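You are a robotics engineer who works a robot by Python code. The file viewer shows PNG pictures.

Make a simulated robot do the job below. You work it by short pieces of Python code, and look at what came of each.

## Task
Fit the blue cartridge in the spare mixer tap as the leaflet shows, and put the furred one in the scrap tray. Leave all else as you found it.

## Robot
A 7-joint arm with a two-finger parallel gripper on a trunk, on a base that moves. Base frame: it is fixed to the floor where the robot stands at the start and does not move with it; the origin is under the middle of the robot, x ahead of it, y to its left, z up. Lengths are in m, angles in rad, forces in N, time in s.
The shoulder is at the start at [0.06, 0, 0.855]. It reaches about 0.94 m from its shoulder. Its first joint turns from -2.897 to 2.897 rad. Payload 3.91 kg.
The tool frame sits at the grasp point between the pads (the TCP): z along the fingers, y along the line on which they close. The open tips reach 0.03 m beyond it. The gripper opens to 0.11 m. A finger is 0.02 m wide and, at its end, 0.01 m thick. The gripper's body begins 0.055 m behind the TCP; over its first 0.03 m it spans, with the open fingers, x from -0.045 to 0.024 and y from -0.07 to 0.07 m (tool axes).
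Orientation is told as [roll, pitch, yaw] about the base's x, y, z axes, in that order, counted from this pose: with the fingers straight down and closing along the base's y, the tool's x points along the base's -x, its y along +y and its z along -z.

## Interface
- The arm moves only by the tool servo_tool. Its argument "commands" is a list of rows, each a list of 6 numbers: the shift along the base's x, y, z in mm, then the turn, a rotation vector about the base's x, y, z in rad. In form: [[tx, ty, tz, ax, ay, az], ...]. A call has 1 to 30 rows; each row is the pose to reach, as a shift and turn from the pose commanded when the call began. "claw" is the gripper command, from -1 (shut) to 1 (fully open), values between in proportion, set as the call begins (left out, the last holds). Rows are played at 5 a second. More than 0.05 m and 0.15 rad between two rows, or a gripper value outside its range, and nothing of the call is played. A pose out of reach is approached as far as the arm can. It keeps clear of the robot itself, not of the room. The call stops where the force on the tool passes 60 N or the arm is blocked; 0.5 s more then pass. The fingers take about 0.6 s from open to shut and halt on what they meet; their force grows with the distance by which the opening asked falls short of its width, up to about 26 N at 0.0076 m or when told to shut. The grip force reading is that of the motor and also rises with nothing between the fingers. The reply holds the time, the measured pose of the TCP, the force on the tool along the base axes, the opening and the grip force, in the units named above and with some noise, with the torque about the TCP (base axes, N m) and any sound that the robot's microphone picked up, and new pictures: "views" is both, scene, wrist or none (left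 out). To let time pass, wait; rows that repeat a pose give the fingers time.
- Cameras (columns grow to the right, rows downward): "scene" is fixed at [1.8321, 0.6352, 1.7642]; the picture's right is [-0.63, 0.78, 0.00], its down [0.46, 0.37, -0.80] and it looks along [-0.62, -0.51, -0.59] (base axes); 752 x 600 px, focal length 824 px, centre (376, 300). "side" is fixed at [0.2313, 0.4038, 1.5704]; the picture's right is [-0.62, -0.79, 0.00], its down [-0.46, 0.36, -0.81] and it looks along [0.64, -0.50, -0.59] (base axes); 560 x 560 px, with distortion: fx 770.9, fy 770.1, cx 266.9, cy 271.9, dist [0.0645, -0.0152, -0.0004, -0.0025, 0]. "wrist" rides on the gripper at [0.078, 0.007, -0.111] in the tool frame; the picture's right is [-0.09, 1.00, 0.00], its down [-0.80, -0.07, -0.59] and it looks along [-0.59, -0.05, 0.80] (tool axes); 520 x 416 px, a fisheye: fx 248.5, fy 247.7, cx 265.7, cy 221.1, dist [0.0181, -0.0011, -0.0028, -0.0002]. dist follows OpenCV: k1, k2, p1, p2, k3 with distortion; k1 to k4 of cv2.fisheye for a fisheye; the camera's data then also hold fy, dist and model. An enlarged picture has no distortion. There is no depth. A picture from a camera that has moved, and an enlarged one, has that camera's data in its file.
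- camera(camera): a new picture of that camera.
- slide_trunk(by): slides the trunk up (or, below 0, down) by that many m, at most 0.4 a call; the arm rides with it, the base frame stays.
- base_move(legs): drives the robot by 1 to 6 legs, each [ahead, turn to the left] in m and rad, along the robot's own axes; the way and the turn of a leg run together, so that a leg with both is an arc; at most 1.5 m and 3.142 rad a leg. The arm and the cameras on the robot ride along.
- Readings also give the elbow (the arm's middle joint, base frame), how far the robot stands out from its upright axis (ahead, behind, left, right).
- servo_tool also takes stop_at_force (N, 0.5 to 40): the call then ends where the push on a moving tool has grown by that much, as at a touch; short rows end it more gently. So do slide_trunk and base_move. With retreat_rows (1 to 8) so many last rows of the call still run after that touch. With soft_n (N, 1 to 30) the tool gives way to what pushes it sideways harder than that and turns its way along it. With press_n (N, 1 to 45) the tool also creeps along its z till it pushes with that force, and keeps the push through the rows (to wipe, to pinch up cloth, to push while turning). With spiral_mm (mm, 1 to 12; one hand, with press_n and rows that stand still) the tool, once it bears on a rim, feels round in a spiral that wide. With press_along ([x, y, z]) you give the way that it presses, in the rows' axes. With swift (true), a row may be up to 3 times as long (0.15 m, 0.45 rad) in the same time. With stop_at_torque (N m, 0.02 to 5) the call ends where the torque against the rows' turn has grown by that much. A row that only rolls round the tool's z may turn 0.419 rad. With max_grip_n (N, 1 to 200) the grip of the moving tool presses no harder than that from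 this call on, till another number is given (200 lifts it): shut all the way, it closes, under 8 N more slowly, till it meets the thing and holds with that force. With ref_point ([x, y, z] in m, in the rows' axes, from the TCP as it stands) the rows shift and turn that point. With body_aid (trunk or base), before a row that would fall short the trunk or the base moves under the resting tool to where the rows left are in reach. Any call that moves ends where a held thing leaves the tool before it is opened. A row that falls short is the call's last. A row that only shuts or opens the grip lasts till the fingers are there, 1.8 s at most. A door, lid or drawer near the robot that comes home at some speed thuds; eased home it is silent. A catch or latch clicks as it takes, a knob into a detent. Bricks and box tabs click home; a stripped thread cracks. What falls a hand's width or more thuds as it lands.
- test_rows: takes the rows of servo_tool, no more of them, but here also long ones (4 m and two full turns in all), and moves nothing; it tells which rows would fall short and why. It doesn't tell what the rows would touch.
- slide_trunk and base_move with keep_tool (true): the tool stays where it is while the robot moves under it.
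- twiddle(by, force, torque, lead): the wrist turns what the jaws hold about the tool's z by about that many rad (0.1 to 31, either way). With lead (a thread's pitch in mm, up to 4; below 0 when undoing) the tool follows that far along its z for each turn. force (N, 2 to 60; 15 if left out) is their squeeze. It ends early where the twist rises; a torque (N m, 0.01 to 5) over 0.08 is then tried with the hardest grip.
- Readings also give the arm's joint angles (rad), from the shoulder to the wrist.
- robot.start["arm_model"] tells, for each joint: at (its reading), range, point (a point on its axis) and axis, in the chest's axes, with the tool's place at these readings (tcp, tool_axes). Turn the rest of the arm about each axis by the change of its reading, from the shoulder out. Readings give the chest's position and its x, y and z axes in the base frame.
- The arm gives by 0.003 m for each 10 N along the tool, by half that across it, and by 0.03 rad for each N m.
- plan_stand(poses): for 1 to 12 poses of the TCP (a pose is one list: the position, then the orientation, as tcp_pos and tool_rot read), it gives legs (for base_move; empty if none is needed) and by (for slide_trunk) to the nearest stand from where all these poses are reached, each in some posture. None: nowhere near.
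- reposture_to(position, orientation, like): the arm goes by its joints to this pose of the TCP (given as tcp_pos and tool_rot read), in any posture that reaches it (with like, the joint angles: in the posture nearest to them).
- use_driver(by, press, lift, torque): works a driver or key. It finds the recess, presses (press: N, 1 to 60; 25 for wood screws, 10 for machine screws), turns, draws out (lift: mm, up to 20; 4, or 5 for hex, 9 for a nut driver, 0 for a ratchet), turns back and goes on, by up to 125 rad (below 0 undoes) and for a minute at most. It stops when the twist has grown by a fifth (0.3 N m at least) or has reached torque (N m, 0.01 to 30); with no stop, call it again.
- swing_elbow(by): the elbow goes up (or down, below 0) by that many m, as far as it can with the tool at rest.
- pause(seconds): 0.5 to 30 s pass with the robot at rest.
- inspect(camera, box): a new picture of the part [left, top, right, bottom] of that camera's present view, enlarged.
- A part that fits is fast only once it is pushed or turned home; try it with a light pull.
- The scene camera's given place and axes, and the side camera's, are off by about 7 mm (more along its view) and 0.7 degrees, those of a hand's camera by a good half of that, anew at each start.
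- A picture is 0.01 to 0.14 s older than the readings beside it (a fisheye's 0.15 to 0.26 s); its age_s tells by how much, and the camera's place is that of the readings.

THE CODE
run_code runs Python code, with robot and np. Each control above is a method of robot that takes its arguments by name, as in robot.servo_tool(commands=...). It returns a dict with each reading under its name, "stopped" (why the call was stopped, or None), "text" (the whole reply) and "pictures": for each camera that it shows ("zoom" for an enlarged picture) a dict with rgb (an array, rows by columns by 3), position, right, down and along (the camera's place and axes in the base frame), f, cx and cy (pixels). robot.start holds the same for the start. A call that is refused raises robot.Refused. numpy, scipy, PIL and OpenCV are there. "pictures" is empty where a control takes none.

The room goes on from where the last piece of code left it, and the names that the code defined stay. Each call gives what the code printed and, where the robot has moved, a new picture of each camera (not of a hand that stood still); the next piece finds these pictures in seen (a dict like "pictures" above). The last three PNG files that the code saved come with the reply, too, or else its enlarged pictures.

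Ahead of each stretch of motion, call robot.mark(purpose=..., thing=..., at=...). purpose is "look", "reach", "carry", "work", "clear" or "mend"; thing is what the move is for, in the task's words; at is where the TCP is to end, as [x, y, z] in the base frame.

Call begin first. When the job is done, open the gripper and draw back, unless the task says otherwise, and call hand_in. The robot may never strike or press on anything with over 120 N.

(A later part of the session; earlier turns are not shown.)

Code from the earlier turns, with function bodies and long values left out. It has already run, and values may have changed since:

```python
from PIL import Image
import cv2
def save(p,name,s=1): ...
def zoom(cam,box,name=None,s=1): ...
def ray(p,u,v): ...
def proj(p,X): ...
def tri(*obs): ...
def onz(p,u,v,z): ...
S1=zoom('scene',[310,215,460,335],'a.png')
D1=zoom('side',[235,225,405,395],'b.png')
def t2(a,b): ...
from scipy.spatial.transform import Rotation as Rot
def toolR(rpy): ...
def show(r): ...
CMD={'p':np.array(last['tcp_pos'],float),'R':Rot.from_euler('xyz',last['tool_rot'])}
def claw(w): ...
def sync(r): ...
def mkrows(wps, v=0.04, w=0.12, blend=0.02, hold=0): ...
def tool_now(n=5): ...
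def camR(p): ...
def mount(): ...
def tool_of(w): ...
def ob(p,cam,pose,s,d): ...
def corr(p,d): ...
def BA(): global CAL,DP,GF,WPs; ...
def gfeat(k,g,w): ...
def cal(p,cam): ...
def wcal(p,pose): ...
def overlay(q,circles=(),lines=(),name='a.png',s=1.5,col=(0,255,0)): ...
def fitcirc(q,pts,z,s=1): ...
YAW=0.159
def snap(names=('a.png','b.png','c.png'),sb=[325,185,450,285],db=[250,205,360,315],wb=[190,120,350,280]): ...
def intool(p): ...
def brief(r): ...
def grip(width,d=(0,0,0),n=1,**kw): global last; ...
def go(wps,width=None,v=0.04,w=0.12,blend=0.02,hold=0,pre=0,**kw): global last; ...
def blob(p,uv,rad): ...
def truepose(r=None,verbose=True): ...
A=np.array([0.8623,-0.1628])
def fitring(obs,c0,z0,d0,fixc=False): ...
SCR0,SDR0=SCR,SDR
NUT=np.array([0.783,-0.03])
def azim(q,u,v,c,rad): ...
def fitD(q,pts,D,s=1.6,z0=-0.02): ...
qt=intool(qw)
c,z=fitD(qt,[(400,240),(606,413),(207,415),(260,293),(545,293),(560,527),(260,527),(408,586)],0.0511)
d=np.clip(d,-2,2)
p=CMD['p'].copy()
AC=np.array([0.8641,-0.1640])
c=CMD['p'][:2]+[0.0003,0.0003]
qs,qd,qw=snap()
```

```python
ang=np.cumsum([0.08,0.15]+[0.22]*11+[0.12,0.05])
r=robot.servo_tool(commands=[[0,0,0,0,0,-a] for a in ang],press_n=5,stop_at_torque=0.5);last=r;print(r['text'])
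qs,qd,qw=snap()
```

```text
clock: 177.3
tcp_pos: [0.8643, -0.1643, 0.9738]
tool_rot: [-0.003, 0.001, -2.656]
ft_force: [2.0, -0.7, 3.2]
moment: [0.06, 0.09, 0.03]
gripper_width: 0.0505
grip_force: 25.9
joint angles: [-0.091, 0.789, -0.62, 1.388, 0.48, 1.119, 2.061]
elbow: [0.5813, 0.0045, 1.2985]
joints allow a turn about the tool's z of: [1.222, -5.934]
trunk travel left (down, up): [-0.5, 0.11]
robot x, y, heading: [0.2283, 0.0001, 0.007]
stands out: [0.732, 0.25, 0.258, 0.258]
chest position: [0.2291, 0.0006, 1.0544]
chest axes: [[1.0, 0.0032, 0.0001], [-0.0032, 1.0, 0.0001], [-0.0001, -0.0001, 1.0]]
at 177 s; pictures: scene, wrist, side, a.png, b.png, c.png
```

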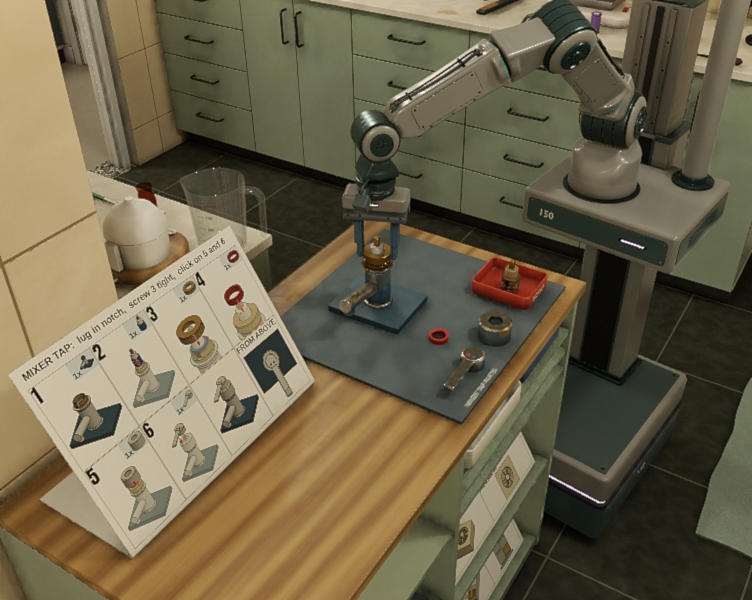

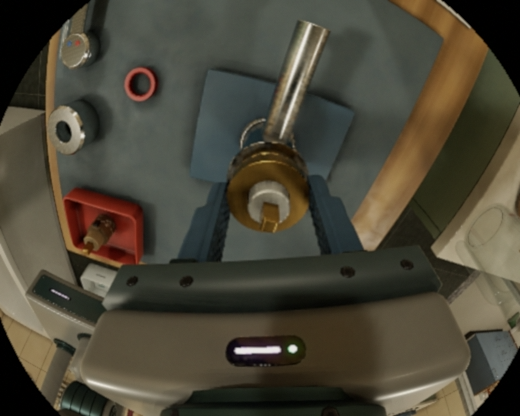

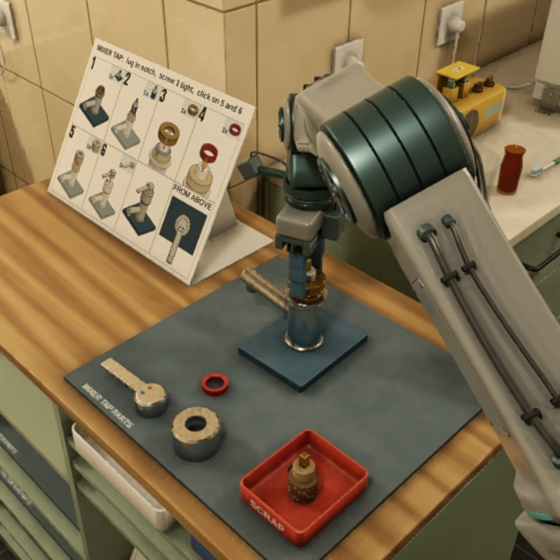

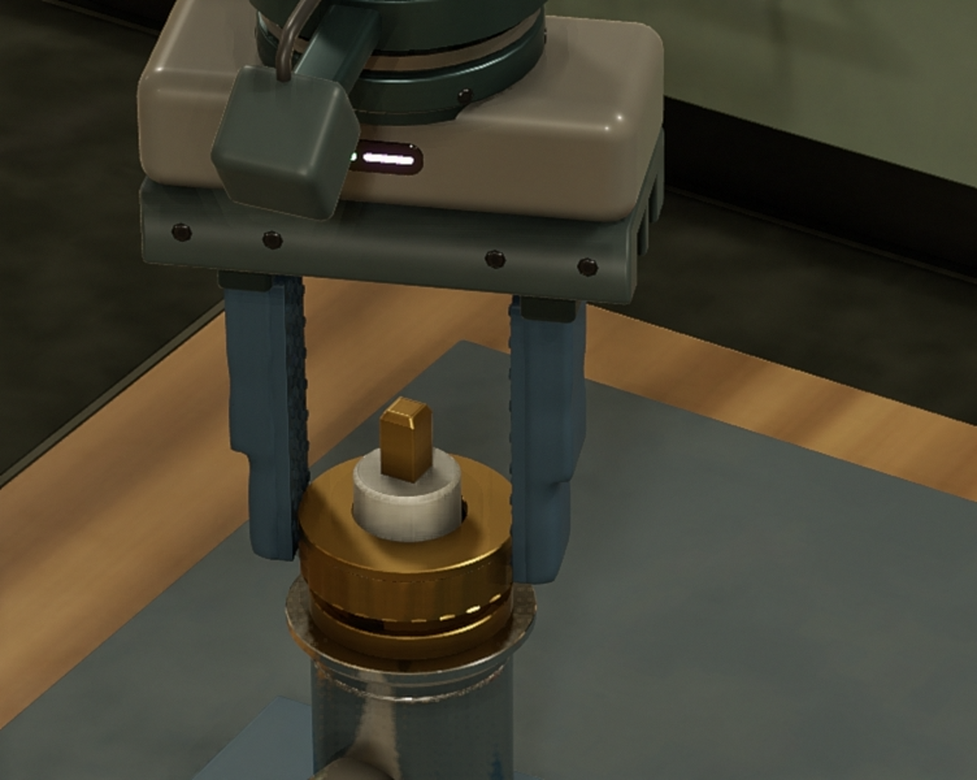

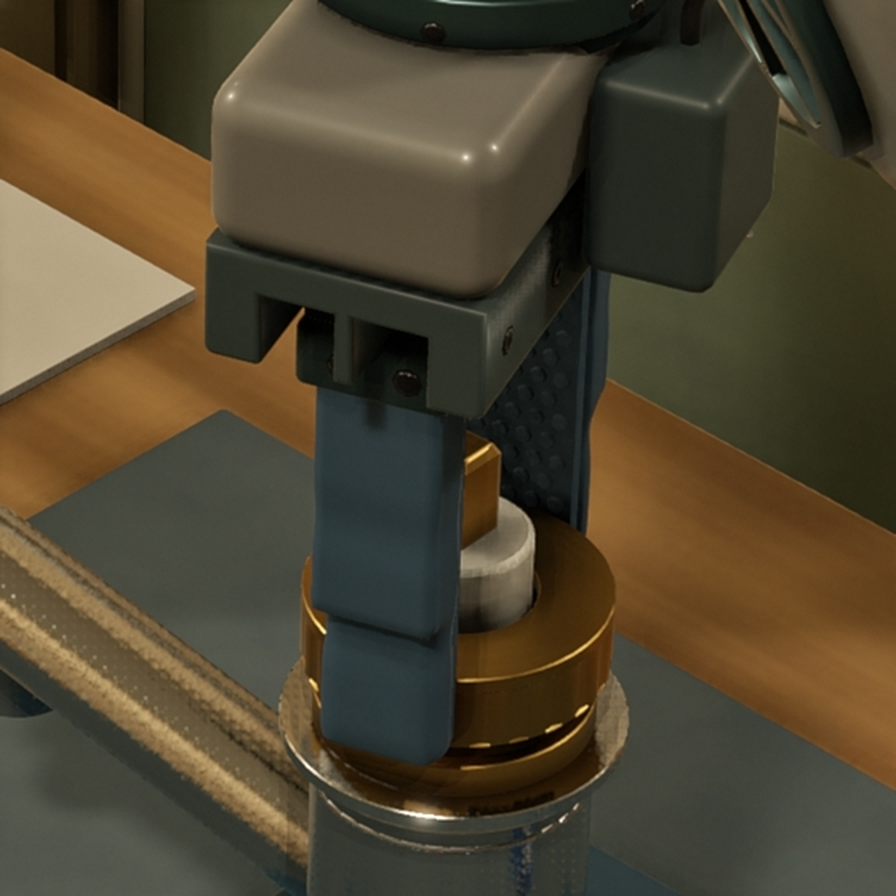

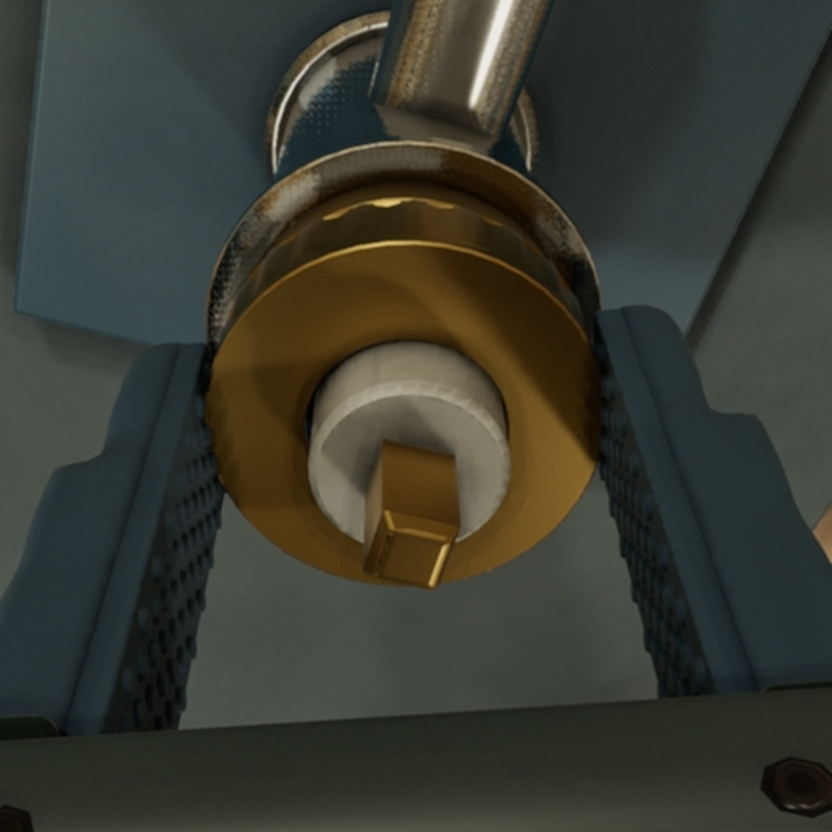

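```python
r=robot.twiddle(by=22,force=18,lead=1.5,torque=0.6);last=r;print(r['text'])
qs,qd,qw=snap()
```

```text
clock: 242.1
tcp_pos: [0.8599, -0.1633, 0.9694]
tool_rot: [-0.005, 0.012, 2.748]
ft_force: [-0.1, -1.3, 0.5]
mean force: [-0.11, 0.19, -0.08]
moment: [0.01, -0.03, 0.0]
gripper_width: 0.0641
grip_force: 0.1
joint angles: [-0.175, 0.827, -0.764, 1.414, 0.604, 1.131, 2.857]
elbow: [0.5851, 0.0265, 1.2938]
trunk travel left (down, up): [-0.5, 0.11]
robot x, y, heading: [0.2283, 0.0001, 0.007]
stands out: [0.726, 0.25, 0.258, 0.258]
chest position: [0.2293, 0.0008, 1.0544]
chest axes: [[1.0, 0.0029, -0.0001], [-0.0029, 1.0, 0.0], [0.0001, 0.0, 1.0]]
fingers rolled: 19.722
strokes: 7
at 242 s; pictures: scene, wrist, side, a.png, b.png, c.png
```

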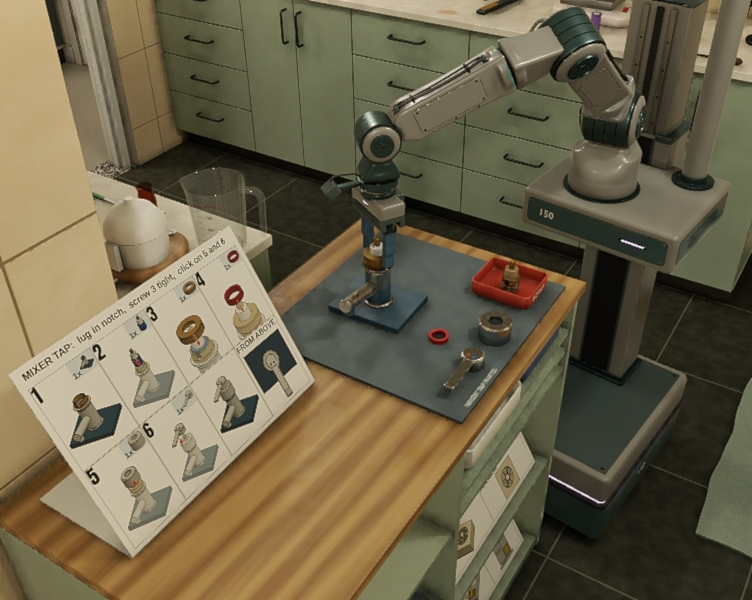

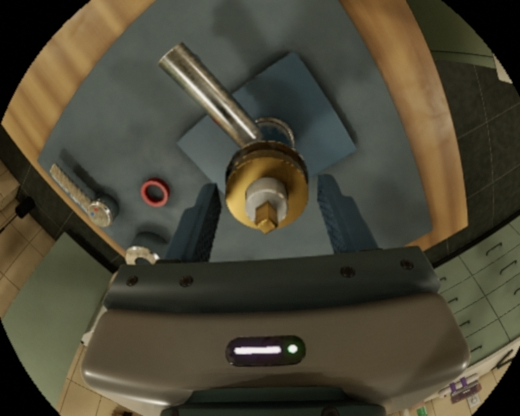

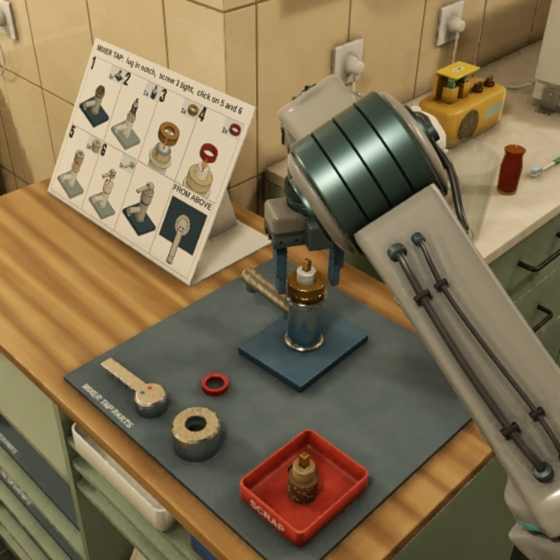

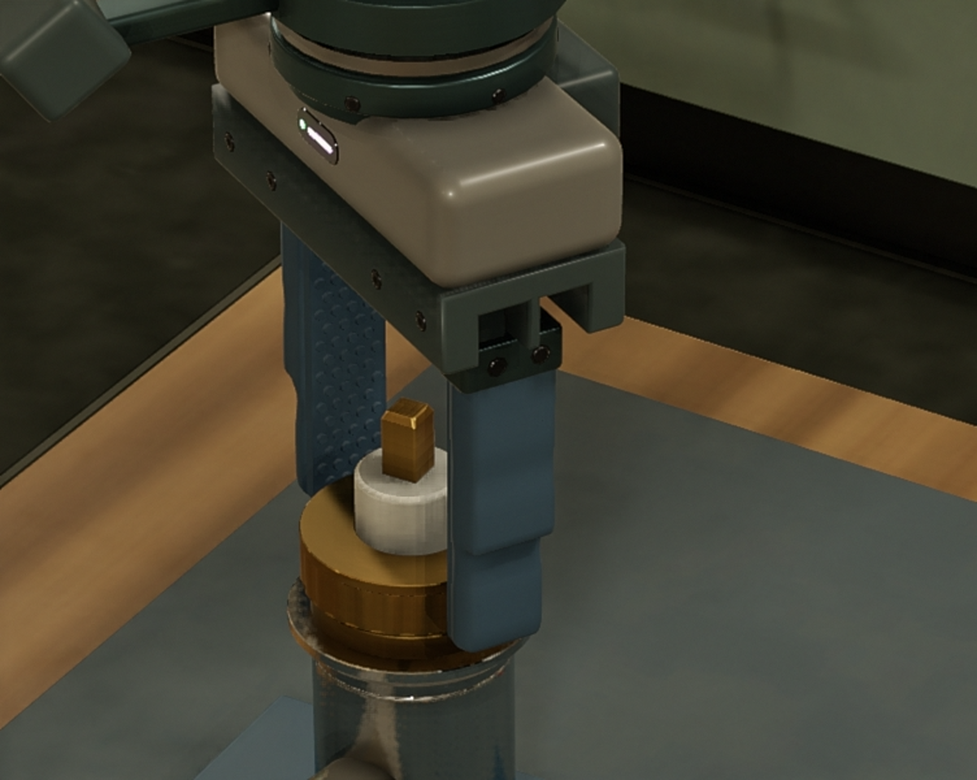

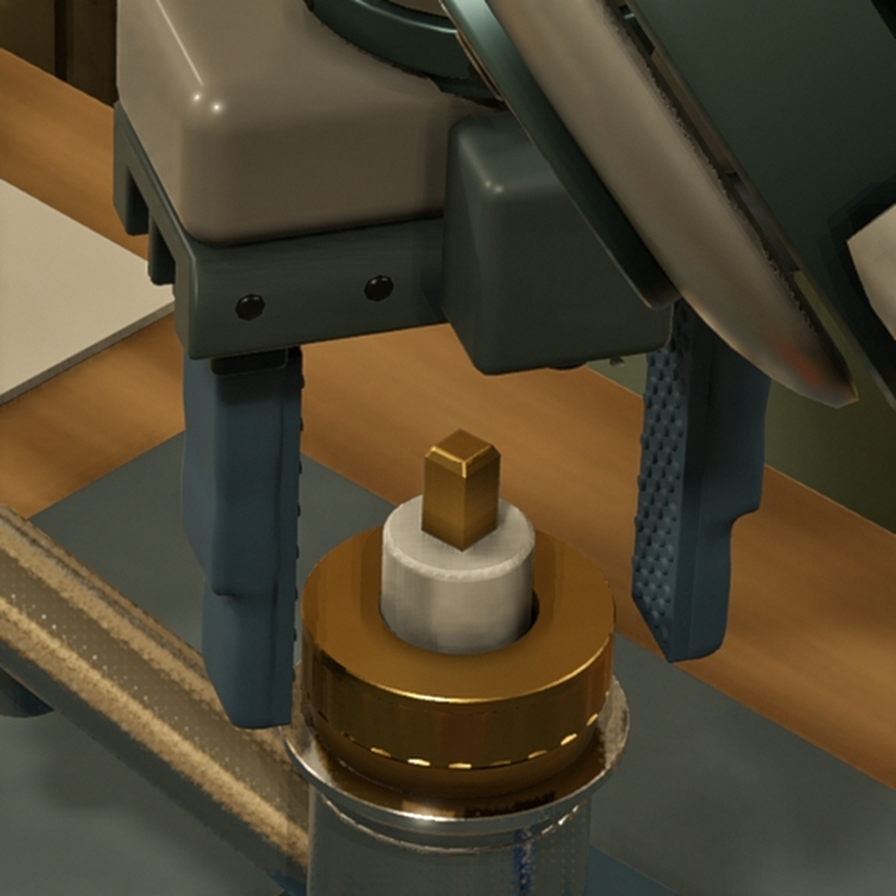

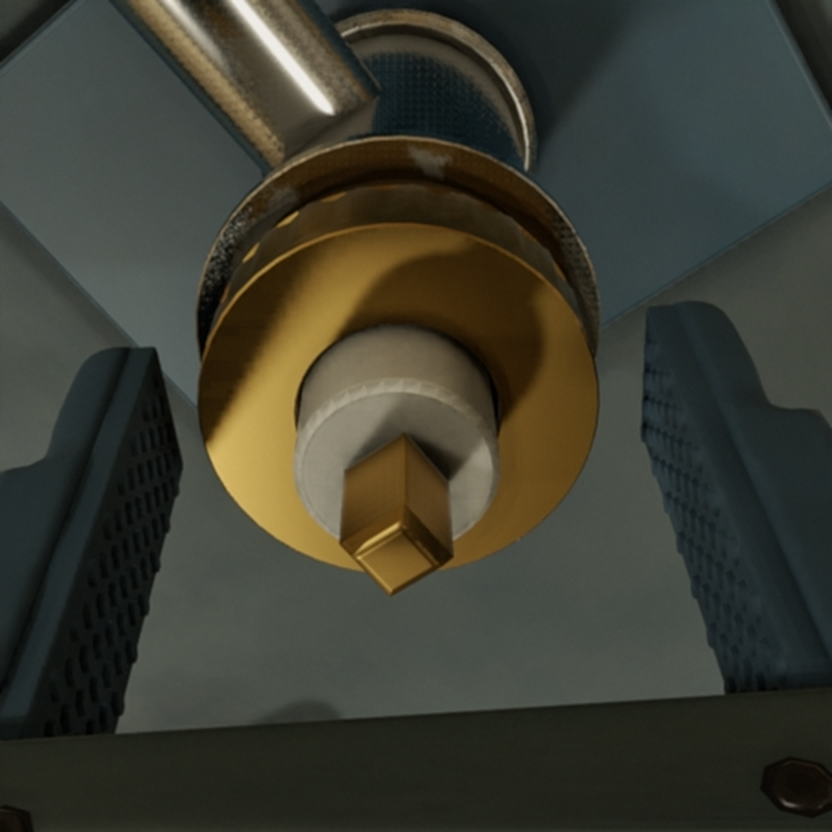

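```python
print(last['stopped'])
S1b=zoom('scene',[310,215,460,335]);D1b=zoom('side',[235,225,405,395])
def ana(a,b,name,s=1.5):
    ga=cv2.cvtColor(a['rgb'],cv2.COLOR_RGB2GRAY);gb=cv2.cvtColor(b['rgb'],cv2.COLOR_RGB2GRAY)
    im=np.clip(np.dstack([ga,gb,gb])*1.6,0,255).astype(np.uint8);Image.fromarray(cv2.resize(im,None,fx=s,fy=s,interpolation=cv2.INTER_CUBIC)).save(name)
ana(S1,S1b,'a.png');ana(D1,D1b,'b.png',1.8)
print('nut top',fitring([(qd,1.6,[(302,612),(615,612),(460,700),(340,671),(580,668)]),(qs,1.3,[(300,530),(410,587),(340,574)])],A,0.952,0.051))
```

```text
None
nut top (array([ 0.8622, -0.1623,  0.9495,  0.0522]), np.float64(0.63))
at 242 s; pictures: a.png, b.png
```

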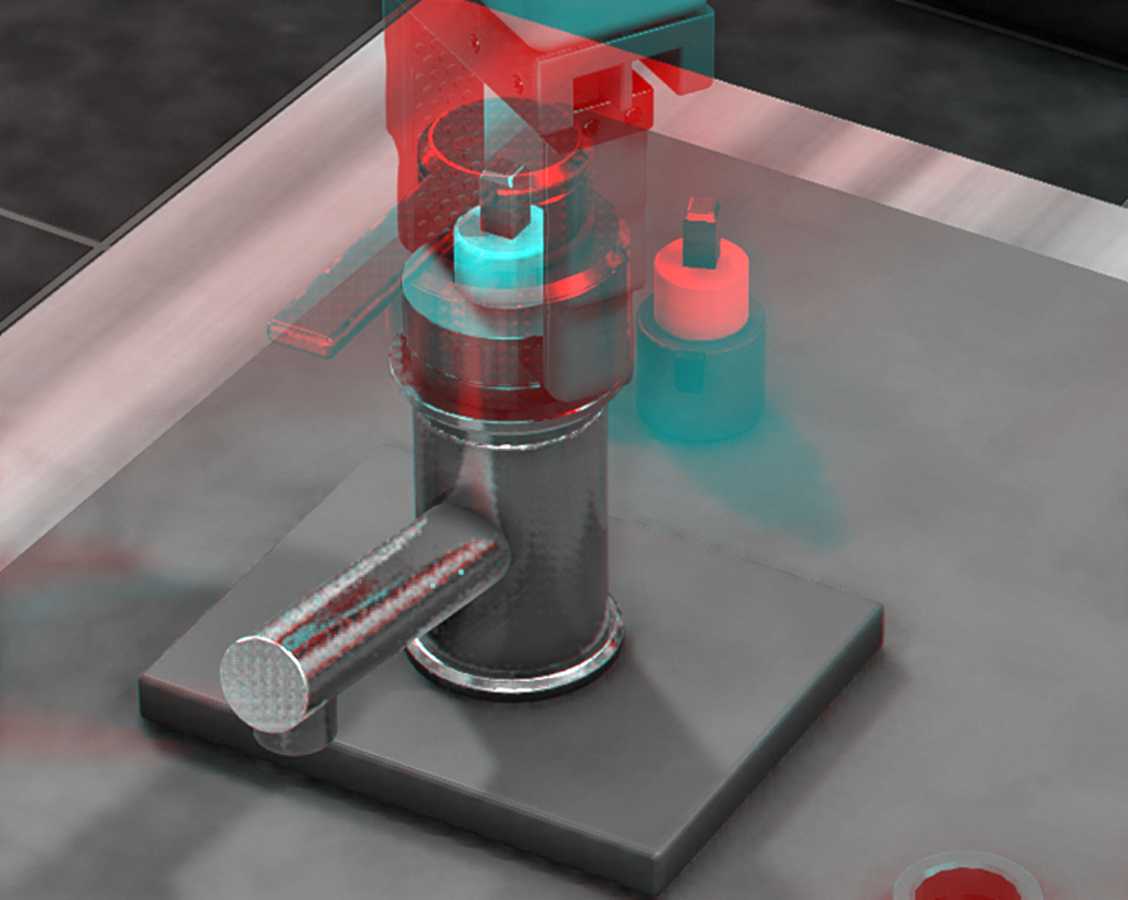

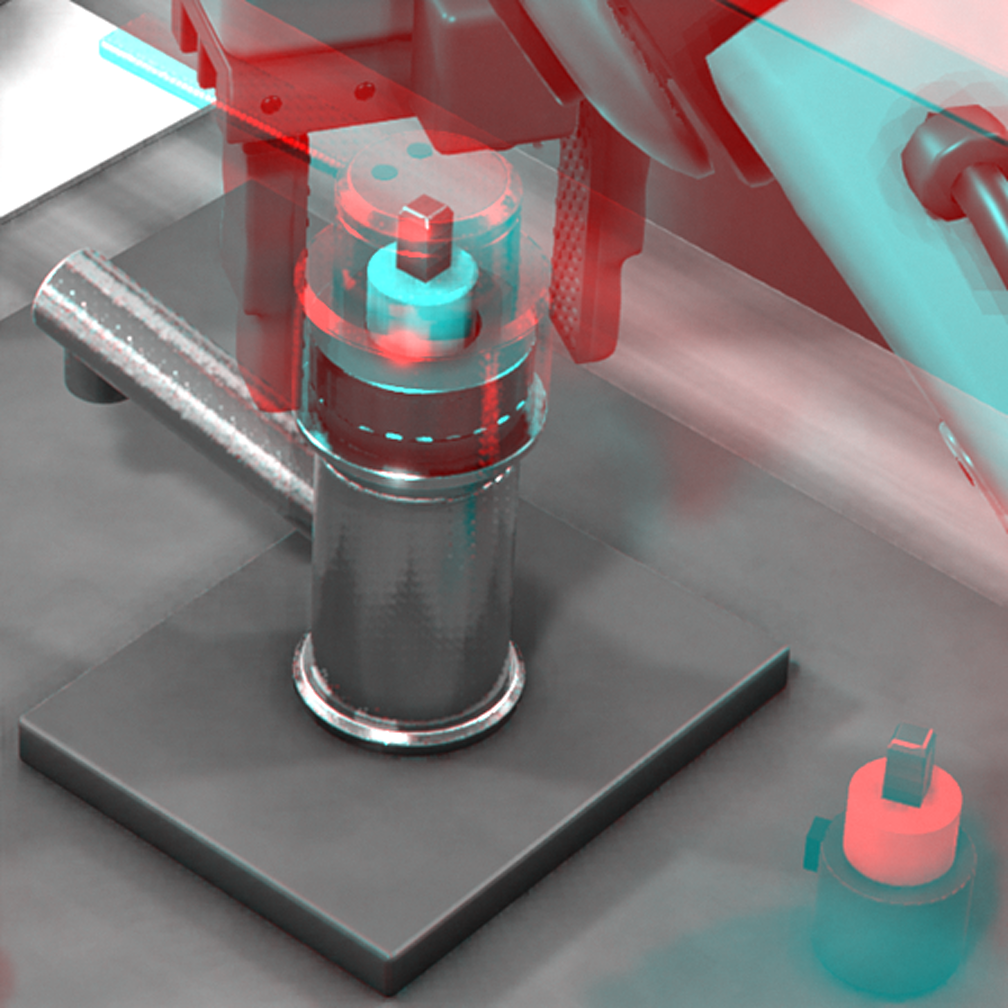

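```python
robot.mark(purpose='work',thing='brass nut',at=[*A,0.968])
st=np.array([0.15,0.3]+[0.4]*8+[0.28,0.15,0.06]);ang=np.cumsum(st)*4.1/st.sum()
r=robot.servo_tool(commands=[[0,0,0,0,0,a] for a in ang]);last=r;print(r['text'])
SCR=['rf-o','rf-i','rf+i','rf+o'];SDR=['rb+o'];tp=truepose();SCR,SDR=SCR0,SDR0
qs,qd,qw=snap()
```

```text
clock: 244.9
tcp_pos: [0.8598, -0.1631, 0.9695]
tool_rot: [0.0, 0.008, 0.563]
ft_force: [-0.3, 0.0, -0.1]
moment: [-0.02, 0.04, 0.02]
gripper_width: 0.0641
grip_force: 0.1
joint angles: [0.375, 0.71, 0.152, 1.398, -0.12, 1.047, -0.759]
elbow: [0.5459, -0.0939, 1.3229]
joints allow a turn about the tool's z of: [4.363, -2.793]
trunk travel left (down, up): [-0.5, 0.11]
robot x, y, heading: [0.2283, 0.0001, 0.007]
stands out: [0.682, 0.25, 0.258, 0.258]
chest position: [0.2292, 0.0007, 1.0544]
chest axes: [[1.0, 0.0031, 0.0], [-0.0031, 1.0, 0.0], [0.0, 0.0, 1.0]]
true [ 0.8594 -0.1627  0.9696] cmd [ 0.8644 -0.1637  0.9741] n 4 maxres 0.4
at 245 s; pictures: scene, wrist, side, a.png, b.png, c.png
```

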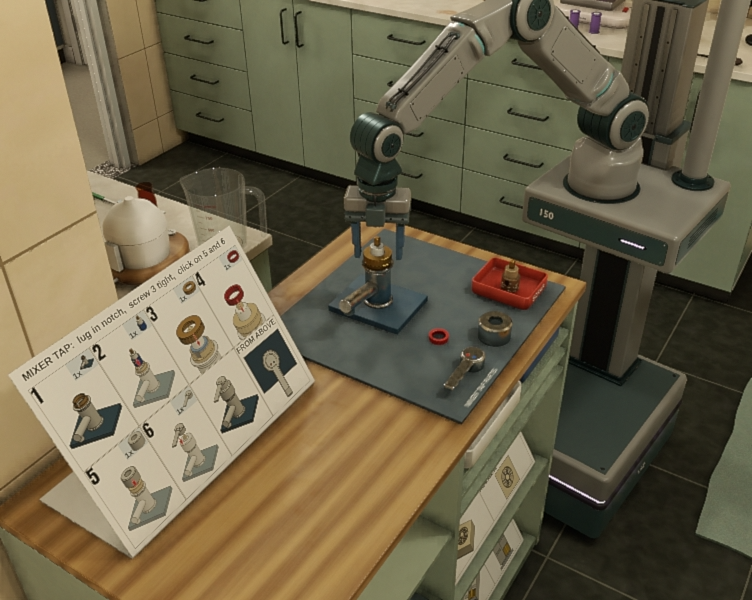

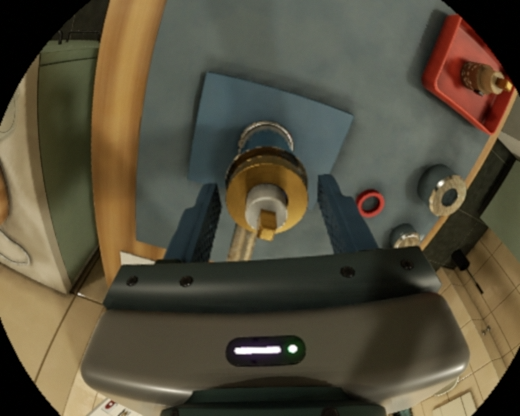

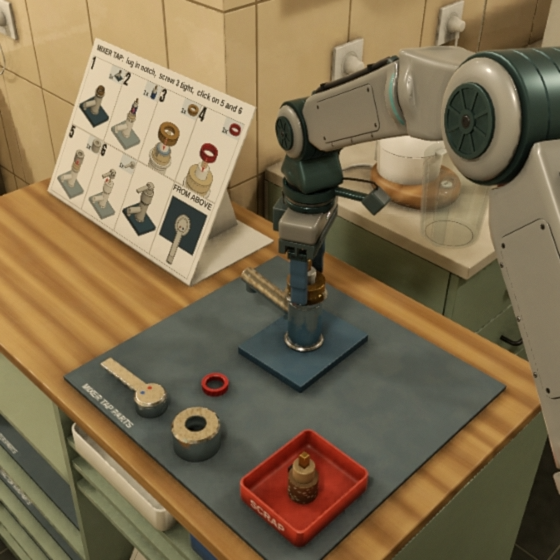

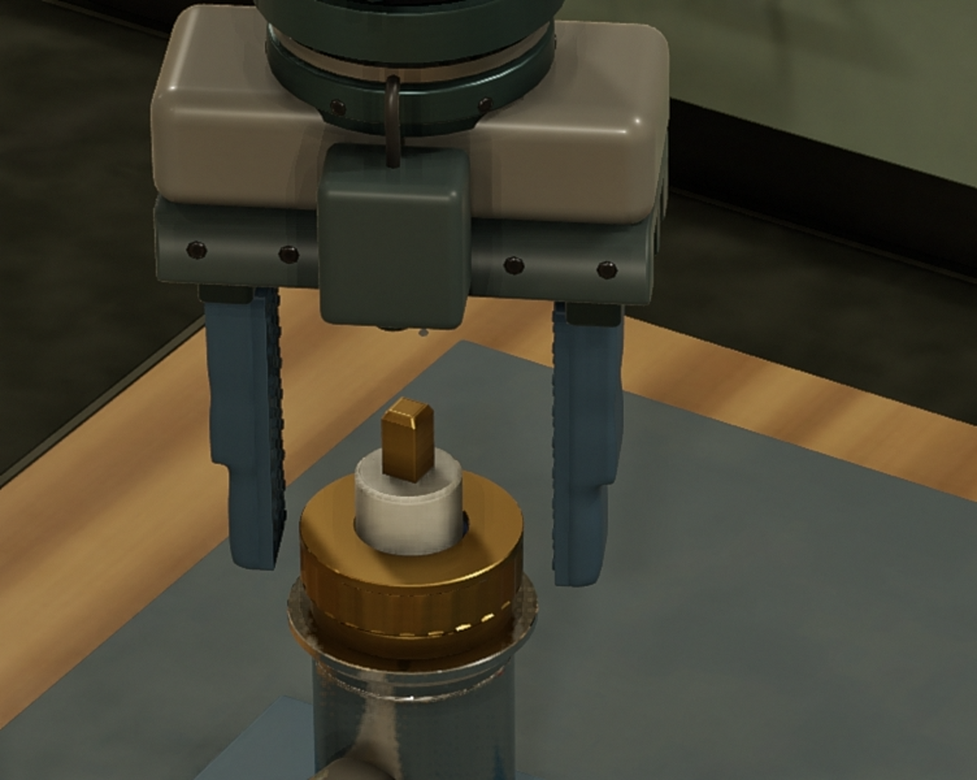

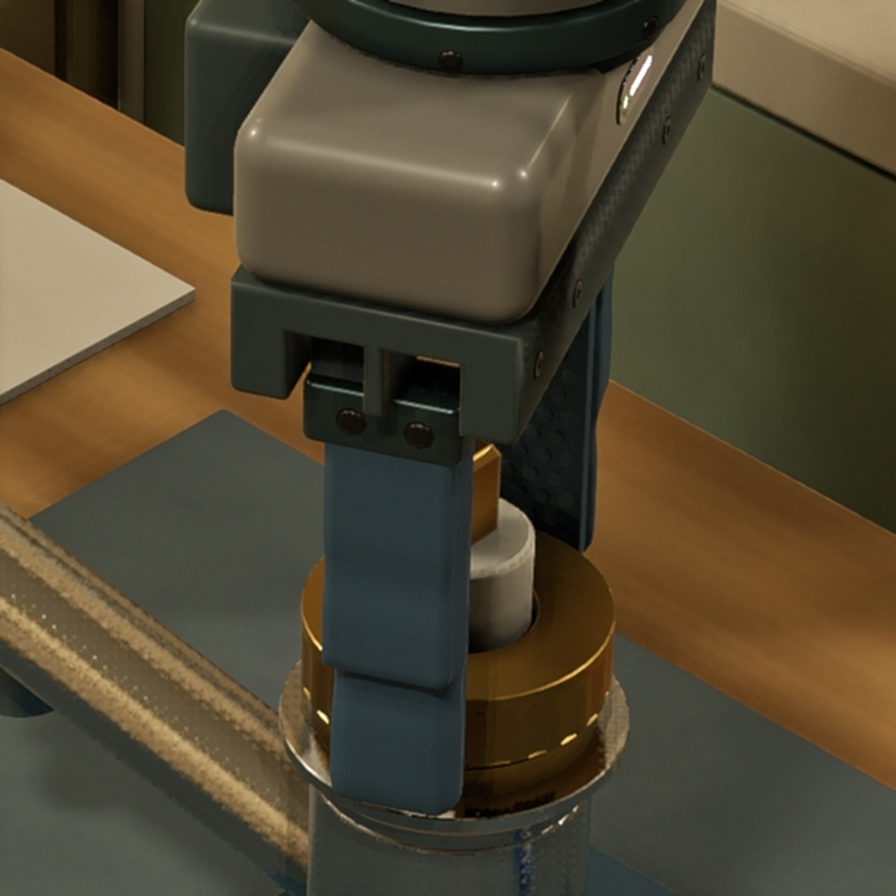

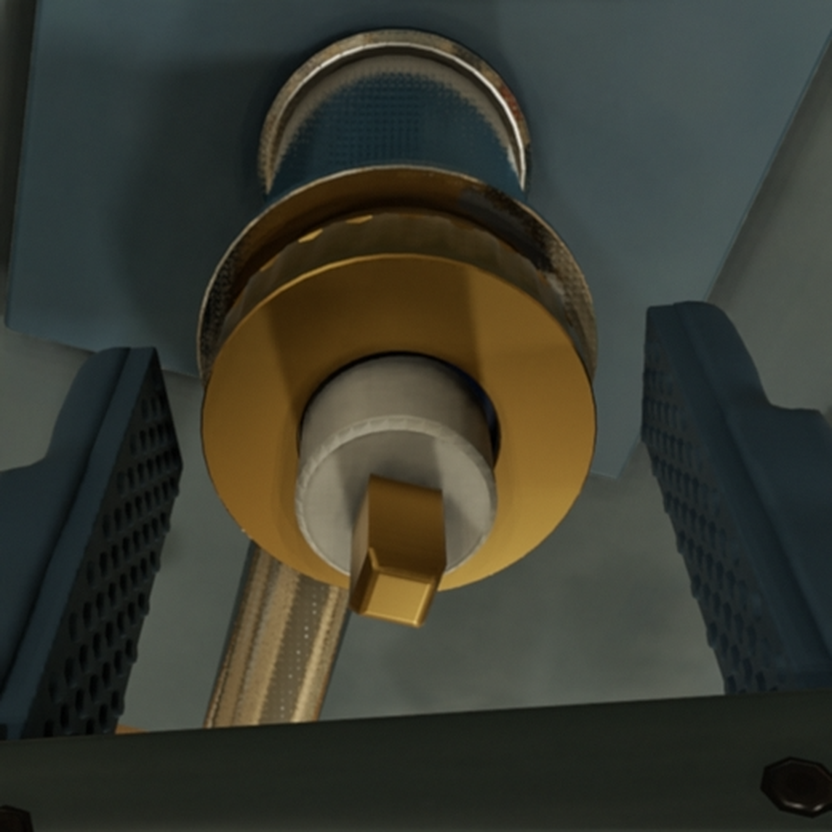

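```python
A=np.array([0.8620,-0.1624])
qt=intool(qw)
c=fitcirc(qt,[(397,254),(596,422),(202,427),(255,317),(540,307),(550,538),(260,545)],0.949-0.9696,1.6);print(c, Rot.from_euler('z',0.563).apply([*c[0],0]))
CMD['p']=np.array([0.8594,-0.1627,0.9696]);CMD['R']=Rot.from_euler('xyz',[0.0,0.007,0.563])
r=go([([0.8618,-0.1625,0.967],0.563)],hold=1)
r=grip(0,max_grip_n=200)
r=go([(CMD['p'],0.563-0.45)],w=0.025,stop_at_torque=0.7)
```

```text
(array([ 0.0026, -0.0008]), np.float64(0.05222222544278466), np.float64(0.00026152112559710646)) [0.0027 0.0007 0.    ]
clock: 245.7 | tcp_pos: [0.8631, -0.1617, 0.9666] | tool_rot: [0.0, 0.009, 0.56] | ft_force: [0.2, 0.5, 1.0] | moment: [0.01, 0.02, 0.0] | gripper_width: 0.0641 | grip_force: 0.1
clock: 246.7 | tcp_pos: [0.8631, -0.1627, 0.9664] | tool_rot: [-0.001, 0.004, 0.557] | ft_force: [1.1, -1.1, -0.5] | mean force: [0.9, -0.78, -0.01] | moment: [0.15, 0.1, 0.09] | gripper_width: 0.0518 | grip_force: 26.2
clock: 251.8 | tcp_pos: [0.8631, -0.1625, 0.9667] | tool_rot: [-0.002, 0.0, 0.126] | ft_force: [1.3, -1.8, 0.8] | moment: [0.01, -0.04, 0.43] | gripper_width: 0.052 | grip_force: 25.5
at 252 s; pictures: scene, wrist, side
```

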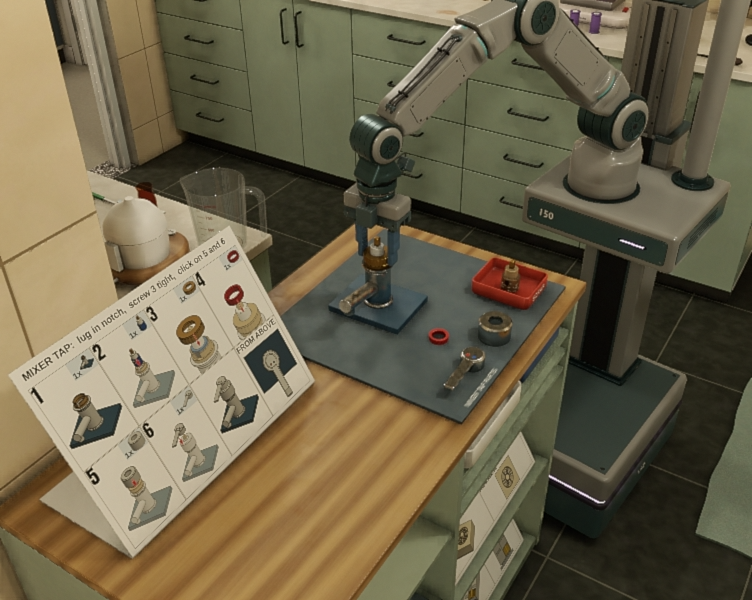

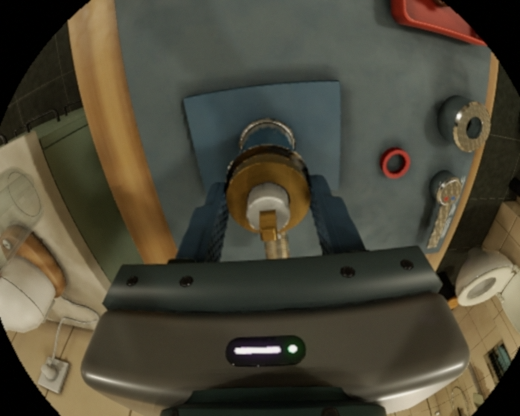

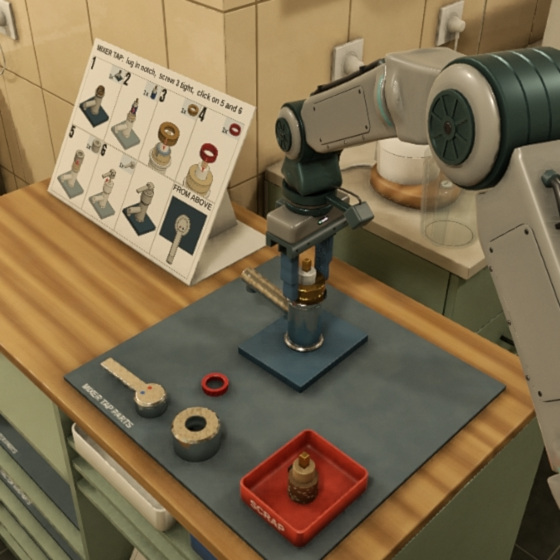

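```python
qs0,qd0,qw0=qs,qd,qw
qs,qd,qw=snap()
ana(qs0,qs,'d.png',1.3)
S1b=zoom('scene',[310,215,460,335]);ana(S1,S1b,'e.png')
save(qw,'f.png',1.6)
```

```text
at 252 s; pictures: d.png, e.png, f.png
```

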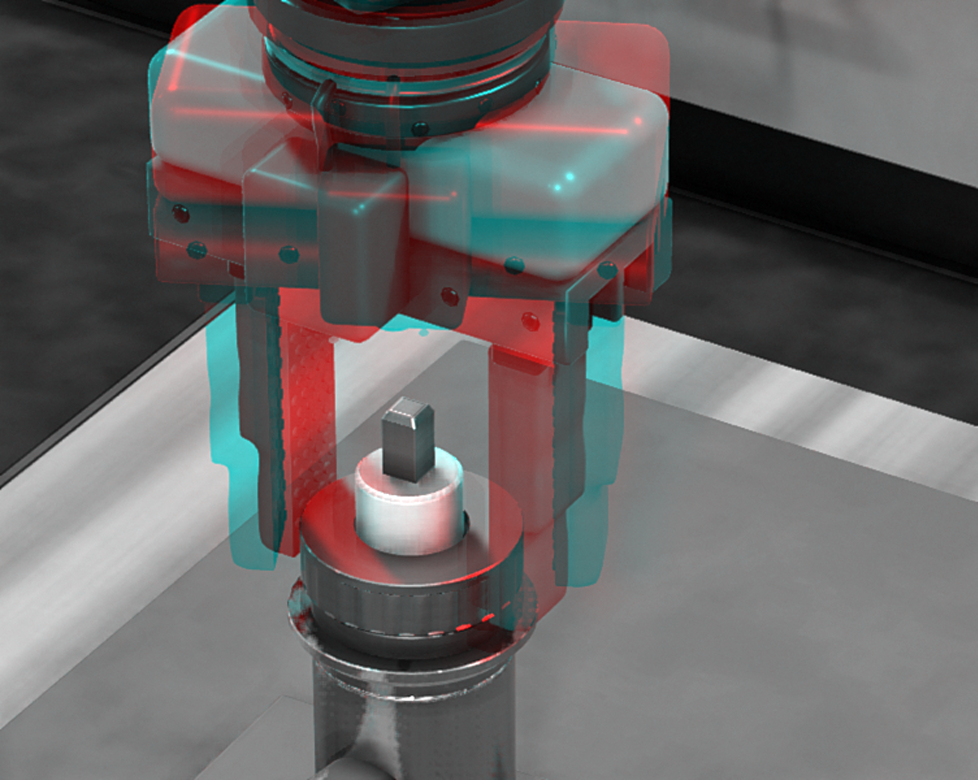

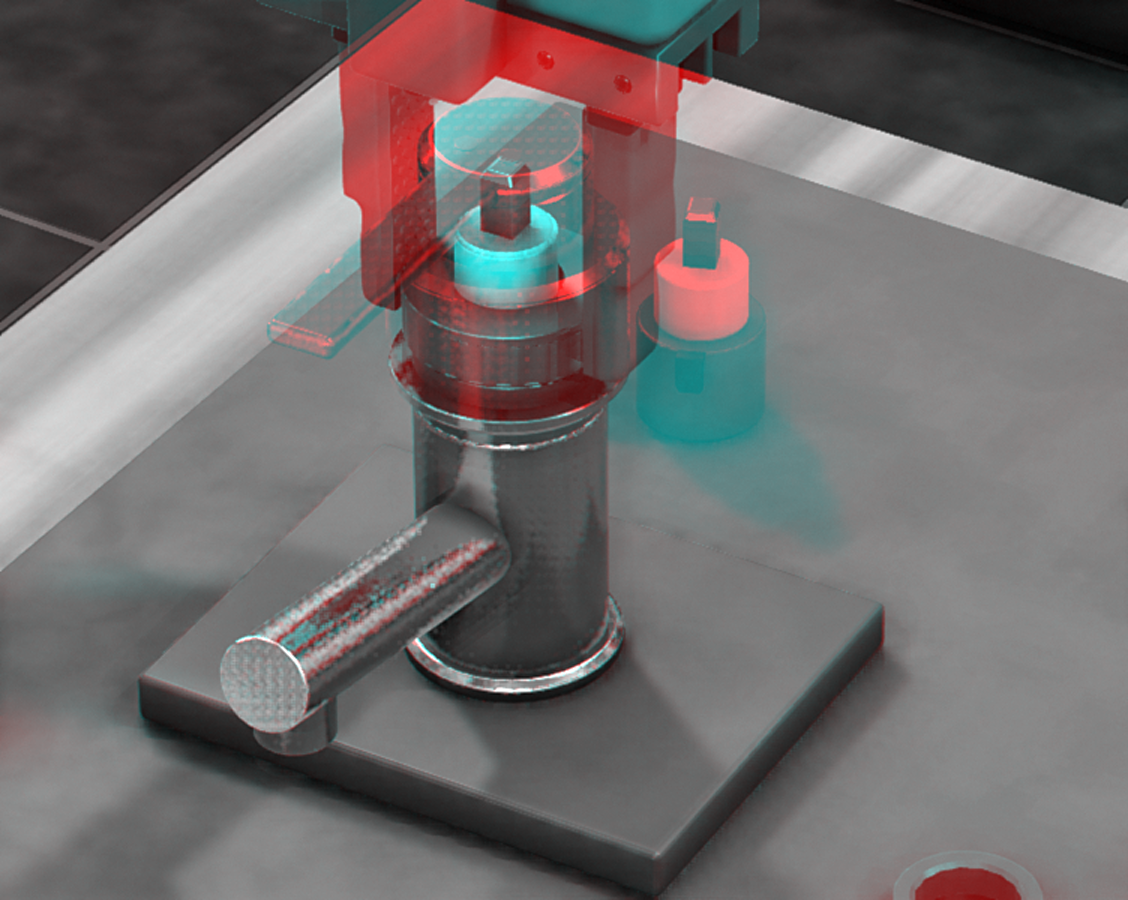

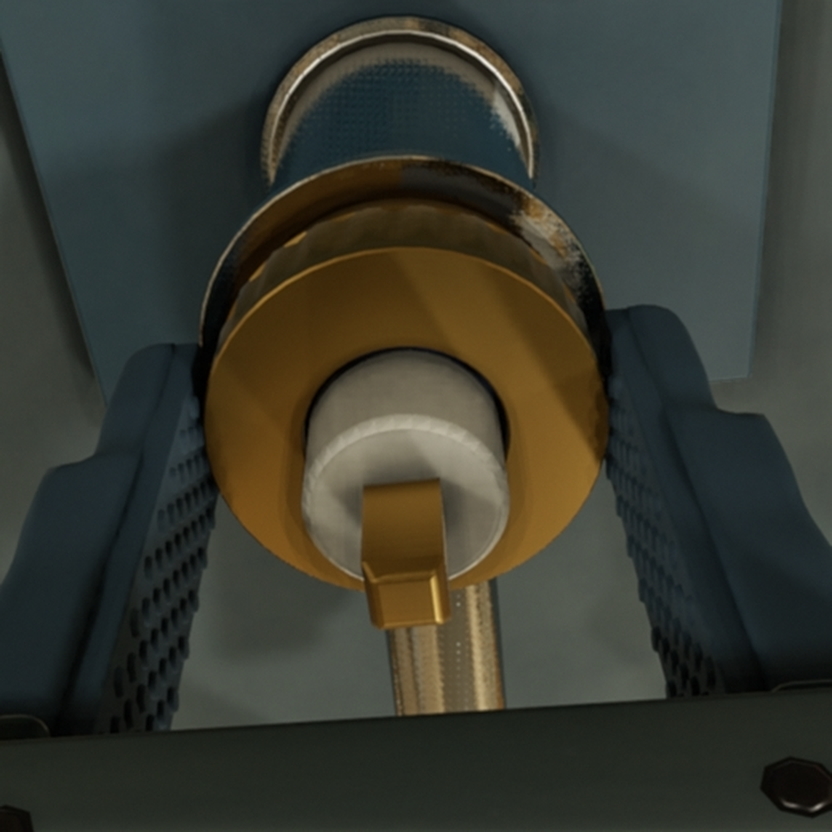

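```python
def crop(q,b,s=4,g=1.6): return cv2.resize(np.clip(q['rgb'][b[1]:b[3],b[0]:b[2]]*g,0,255).astype(np.uint8),None,fx=s,fy=s,interpolation=cv2.INTER_CUBIC)
b=[220,420,420,510]
Image.fromarray(np.vstack([crop(qs0,b),crop(qs,b)])).save('a.png')
b=[270,400,400,500]
Image.fromarray(np.vstack([crop(qd0,b),crop(qd,b)])).save('b.png')
```

```text
at 252 s; pictures: a.png, b.png
```

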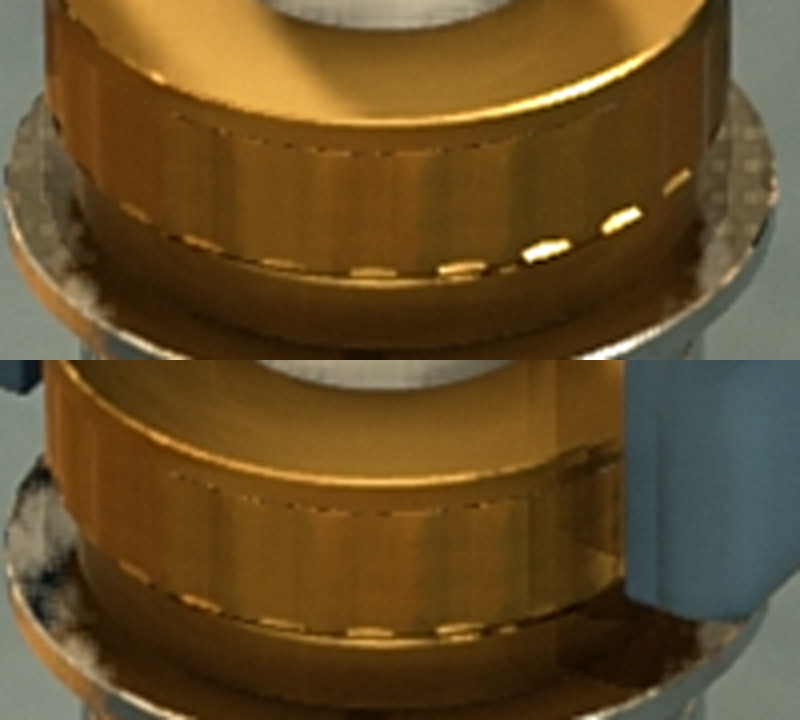

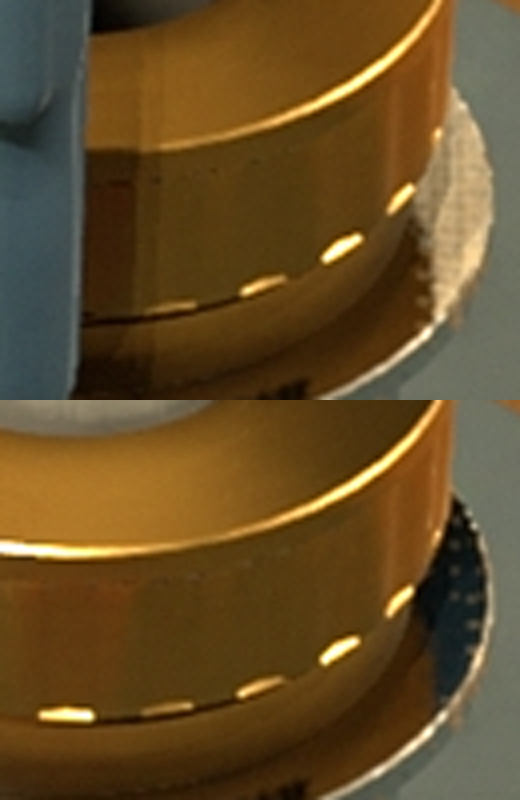

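```python
robot.mark(purpose='clear',thing='brass nut',at=[*A,1.035])
r=grip(0.062)
truepose()
robot.mark(purpose='reach',thing='red ring',at=[0.8727,-0.0145,0.859])
p=CMD['p'].copy();c=np.array([0.8730,-0.0150])
r=go([([p[0],p[1],1.04],YAW),([0.87,-0.05,1.02],YAW),([*c,0.94],YAW),([*c,0.860],YAW)],v=0.035,blend=0.025,hold=2)
truepose()
qw=zoom('wrist',[190,120,350,280],'c.png',1.6)
qd=cal(zoom('side',[255,225,355,325],'b.png',1.6),'side');qs=cal(zoom('scene',[325,205,450,305],'a.png',1.3),'scene')
```

```text
clock: 252.4 | tcp_pos: [0.8623, -0.1609, 0.9665] | tool_rot: [-0.001, 0.001, 0.108] | ft_force: [-1.0, 0.2, -0.6] | mean force: [0.53, -1.12, 0.18] | moment: [0.01, -0.01, 0.01] | gripper_width: 0.0618 | grip_force: 0.0
true [ 0.8614 -0.1611  0.9673] cmd [ 0.8618 -0.1625  0.967 ] n 7 maxres 1.8
clock: 255.3 | tcp_pos: [0.8743, -0.0153, 0.8606] | tool_rot: [-0.003, 0.001, 0.159] | ft_force: [0.5, -0.4, 0.1] | mean force: [-0.1, -0.26, -0.17] | moment: [0.02, -0.03, 0.02] | gripper_width: 0.0618 | grip_force: 0.1
true [ 0.8726 -0.0144  0.8612] cmd [ 0.873 -0.015  0.86 ] n 6 maxres 1.4
at 255 s; pictures: scene, wrist, side, c.png, b.png, a.png
```

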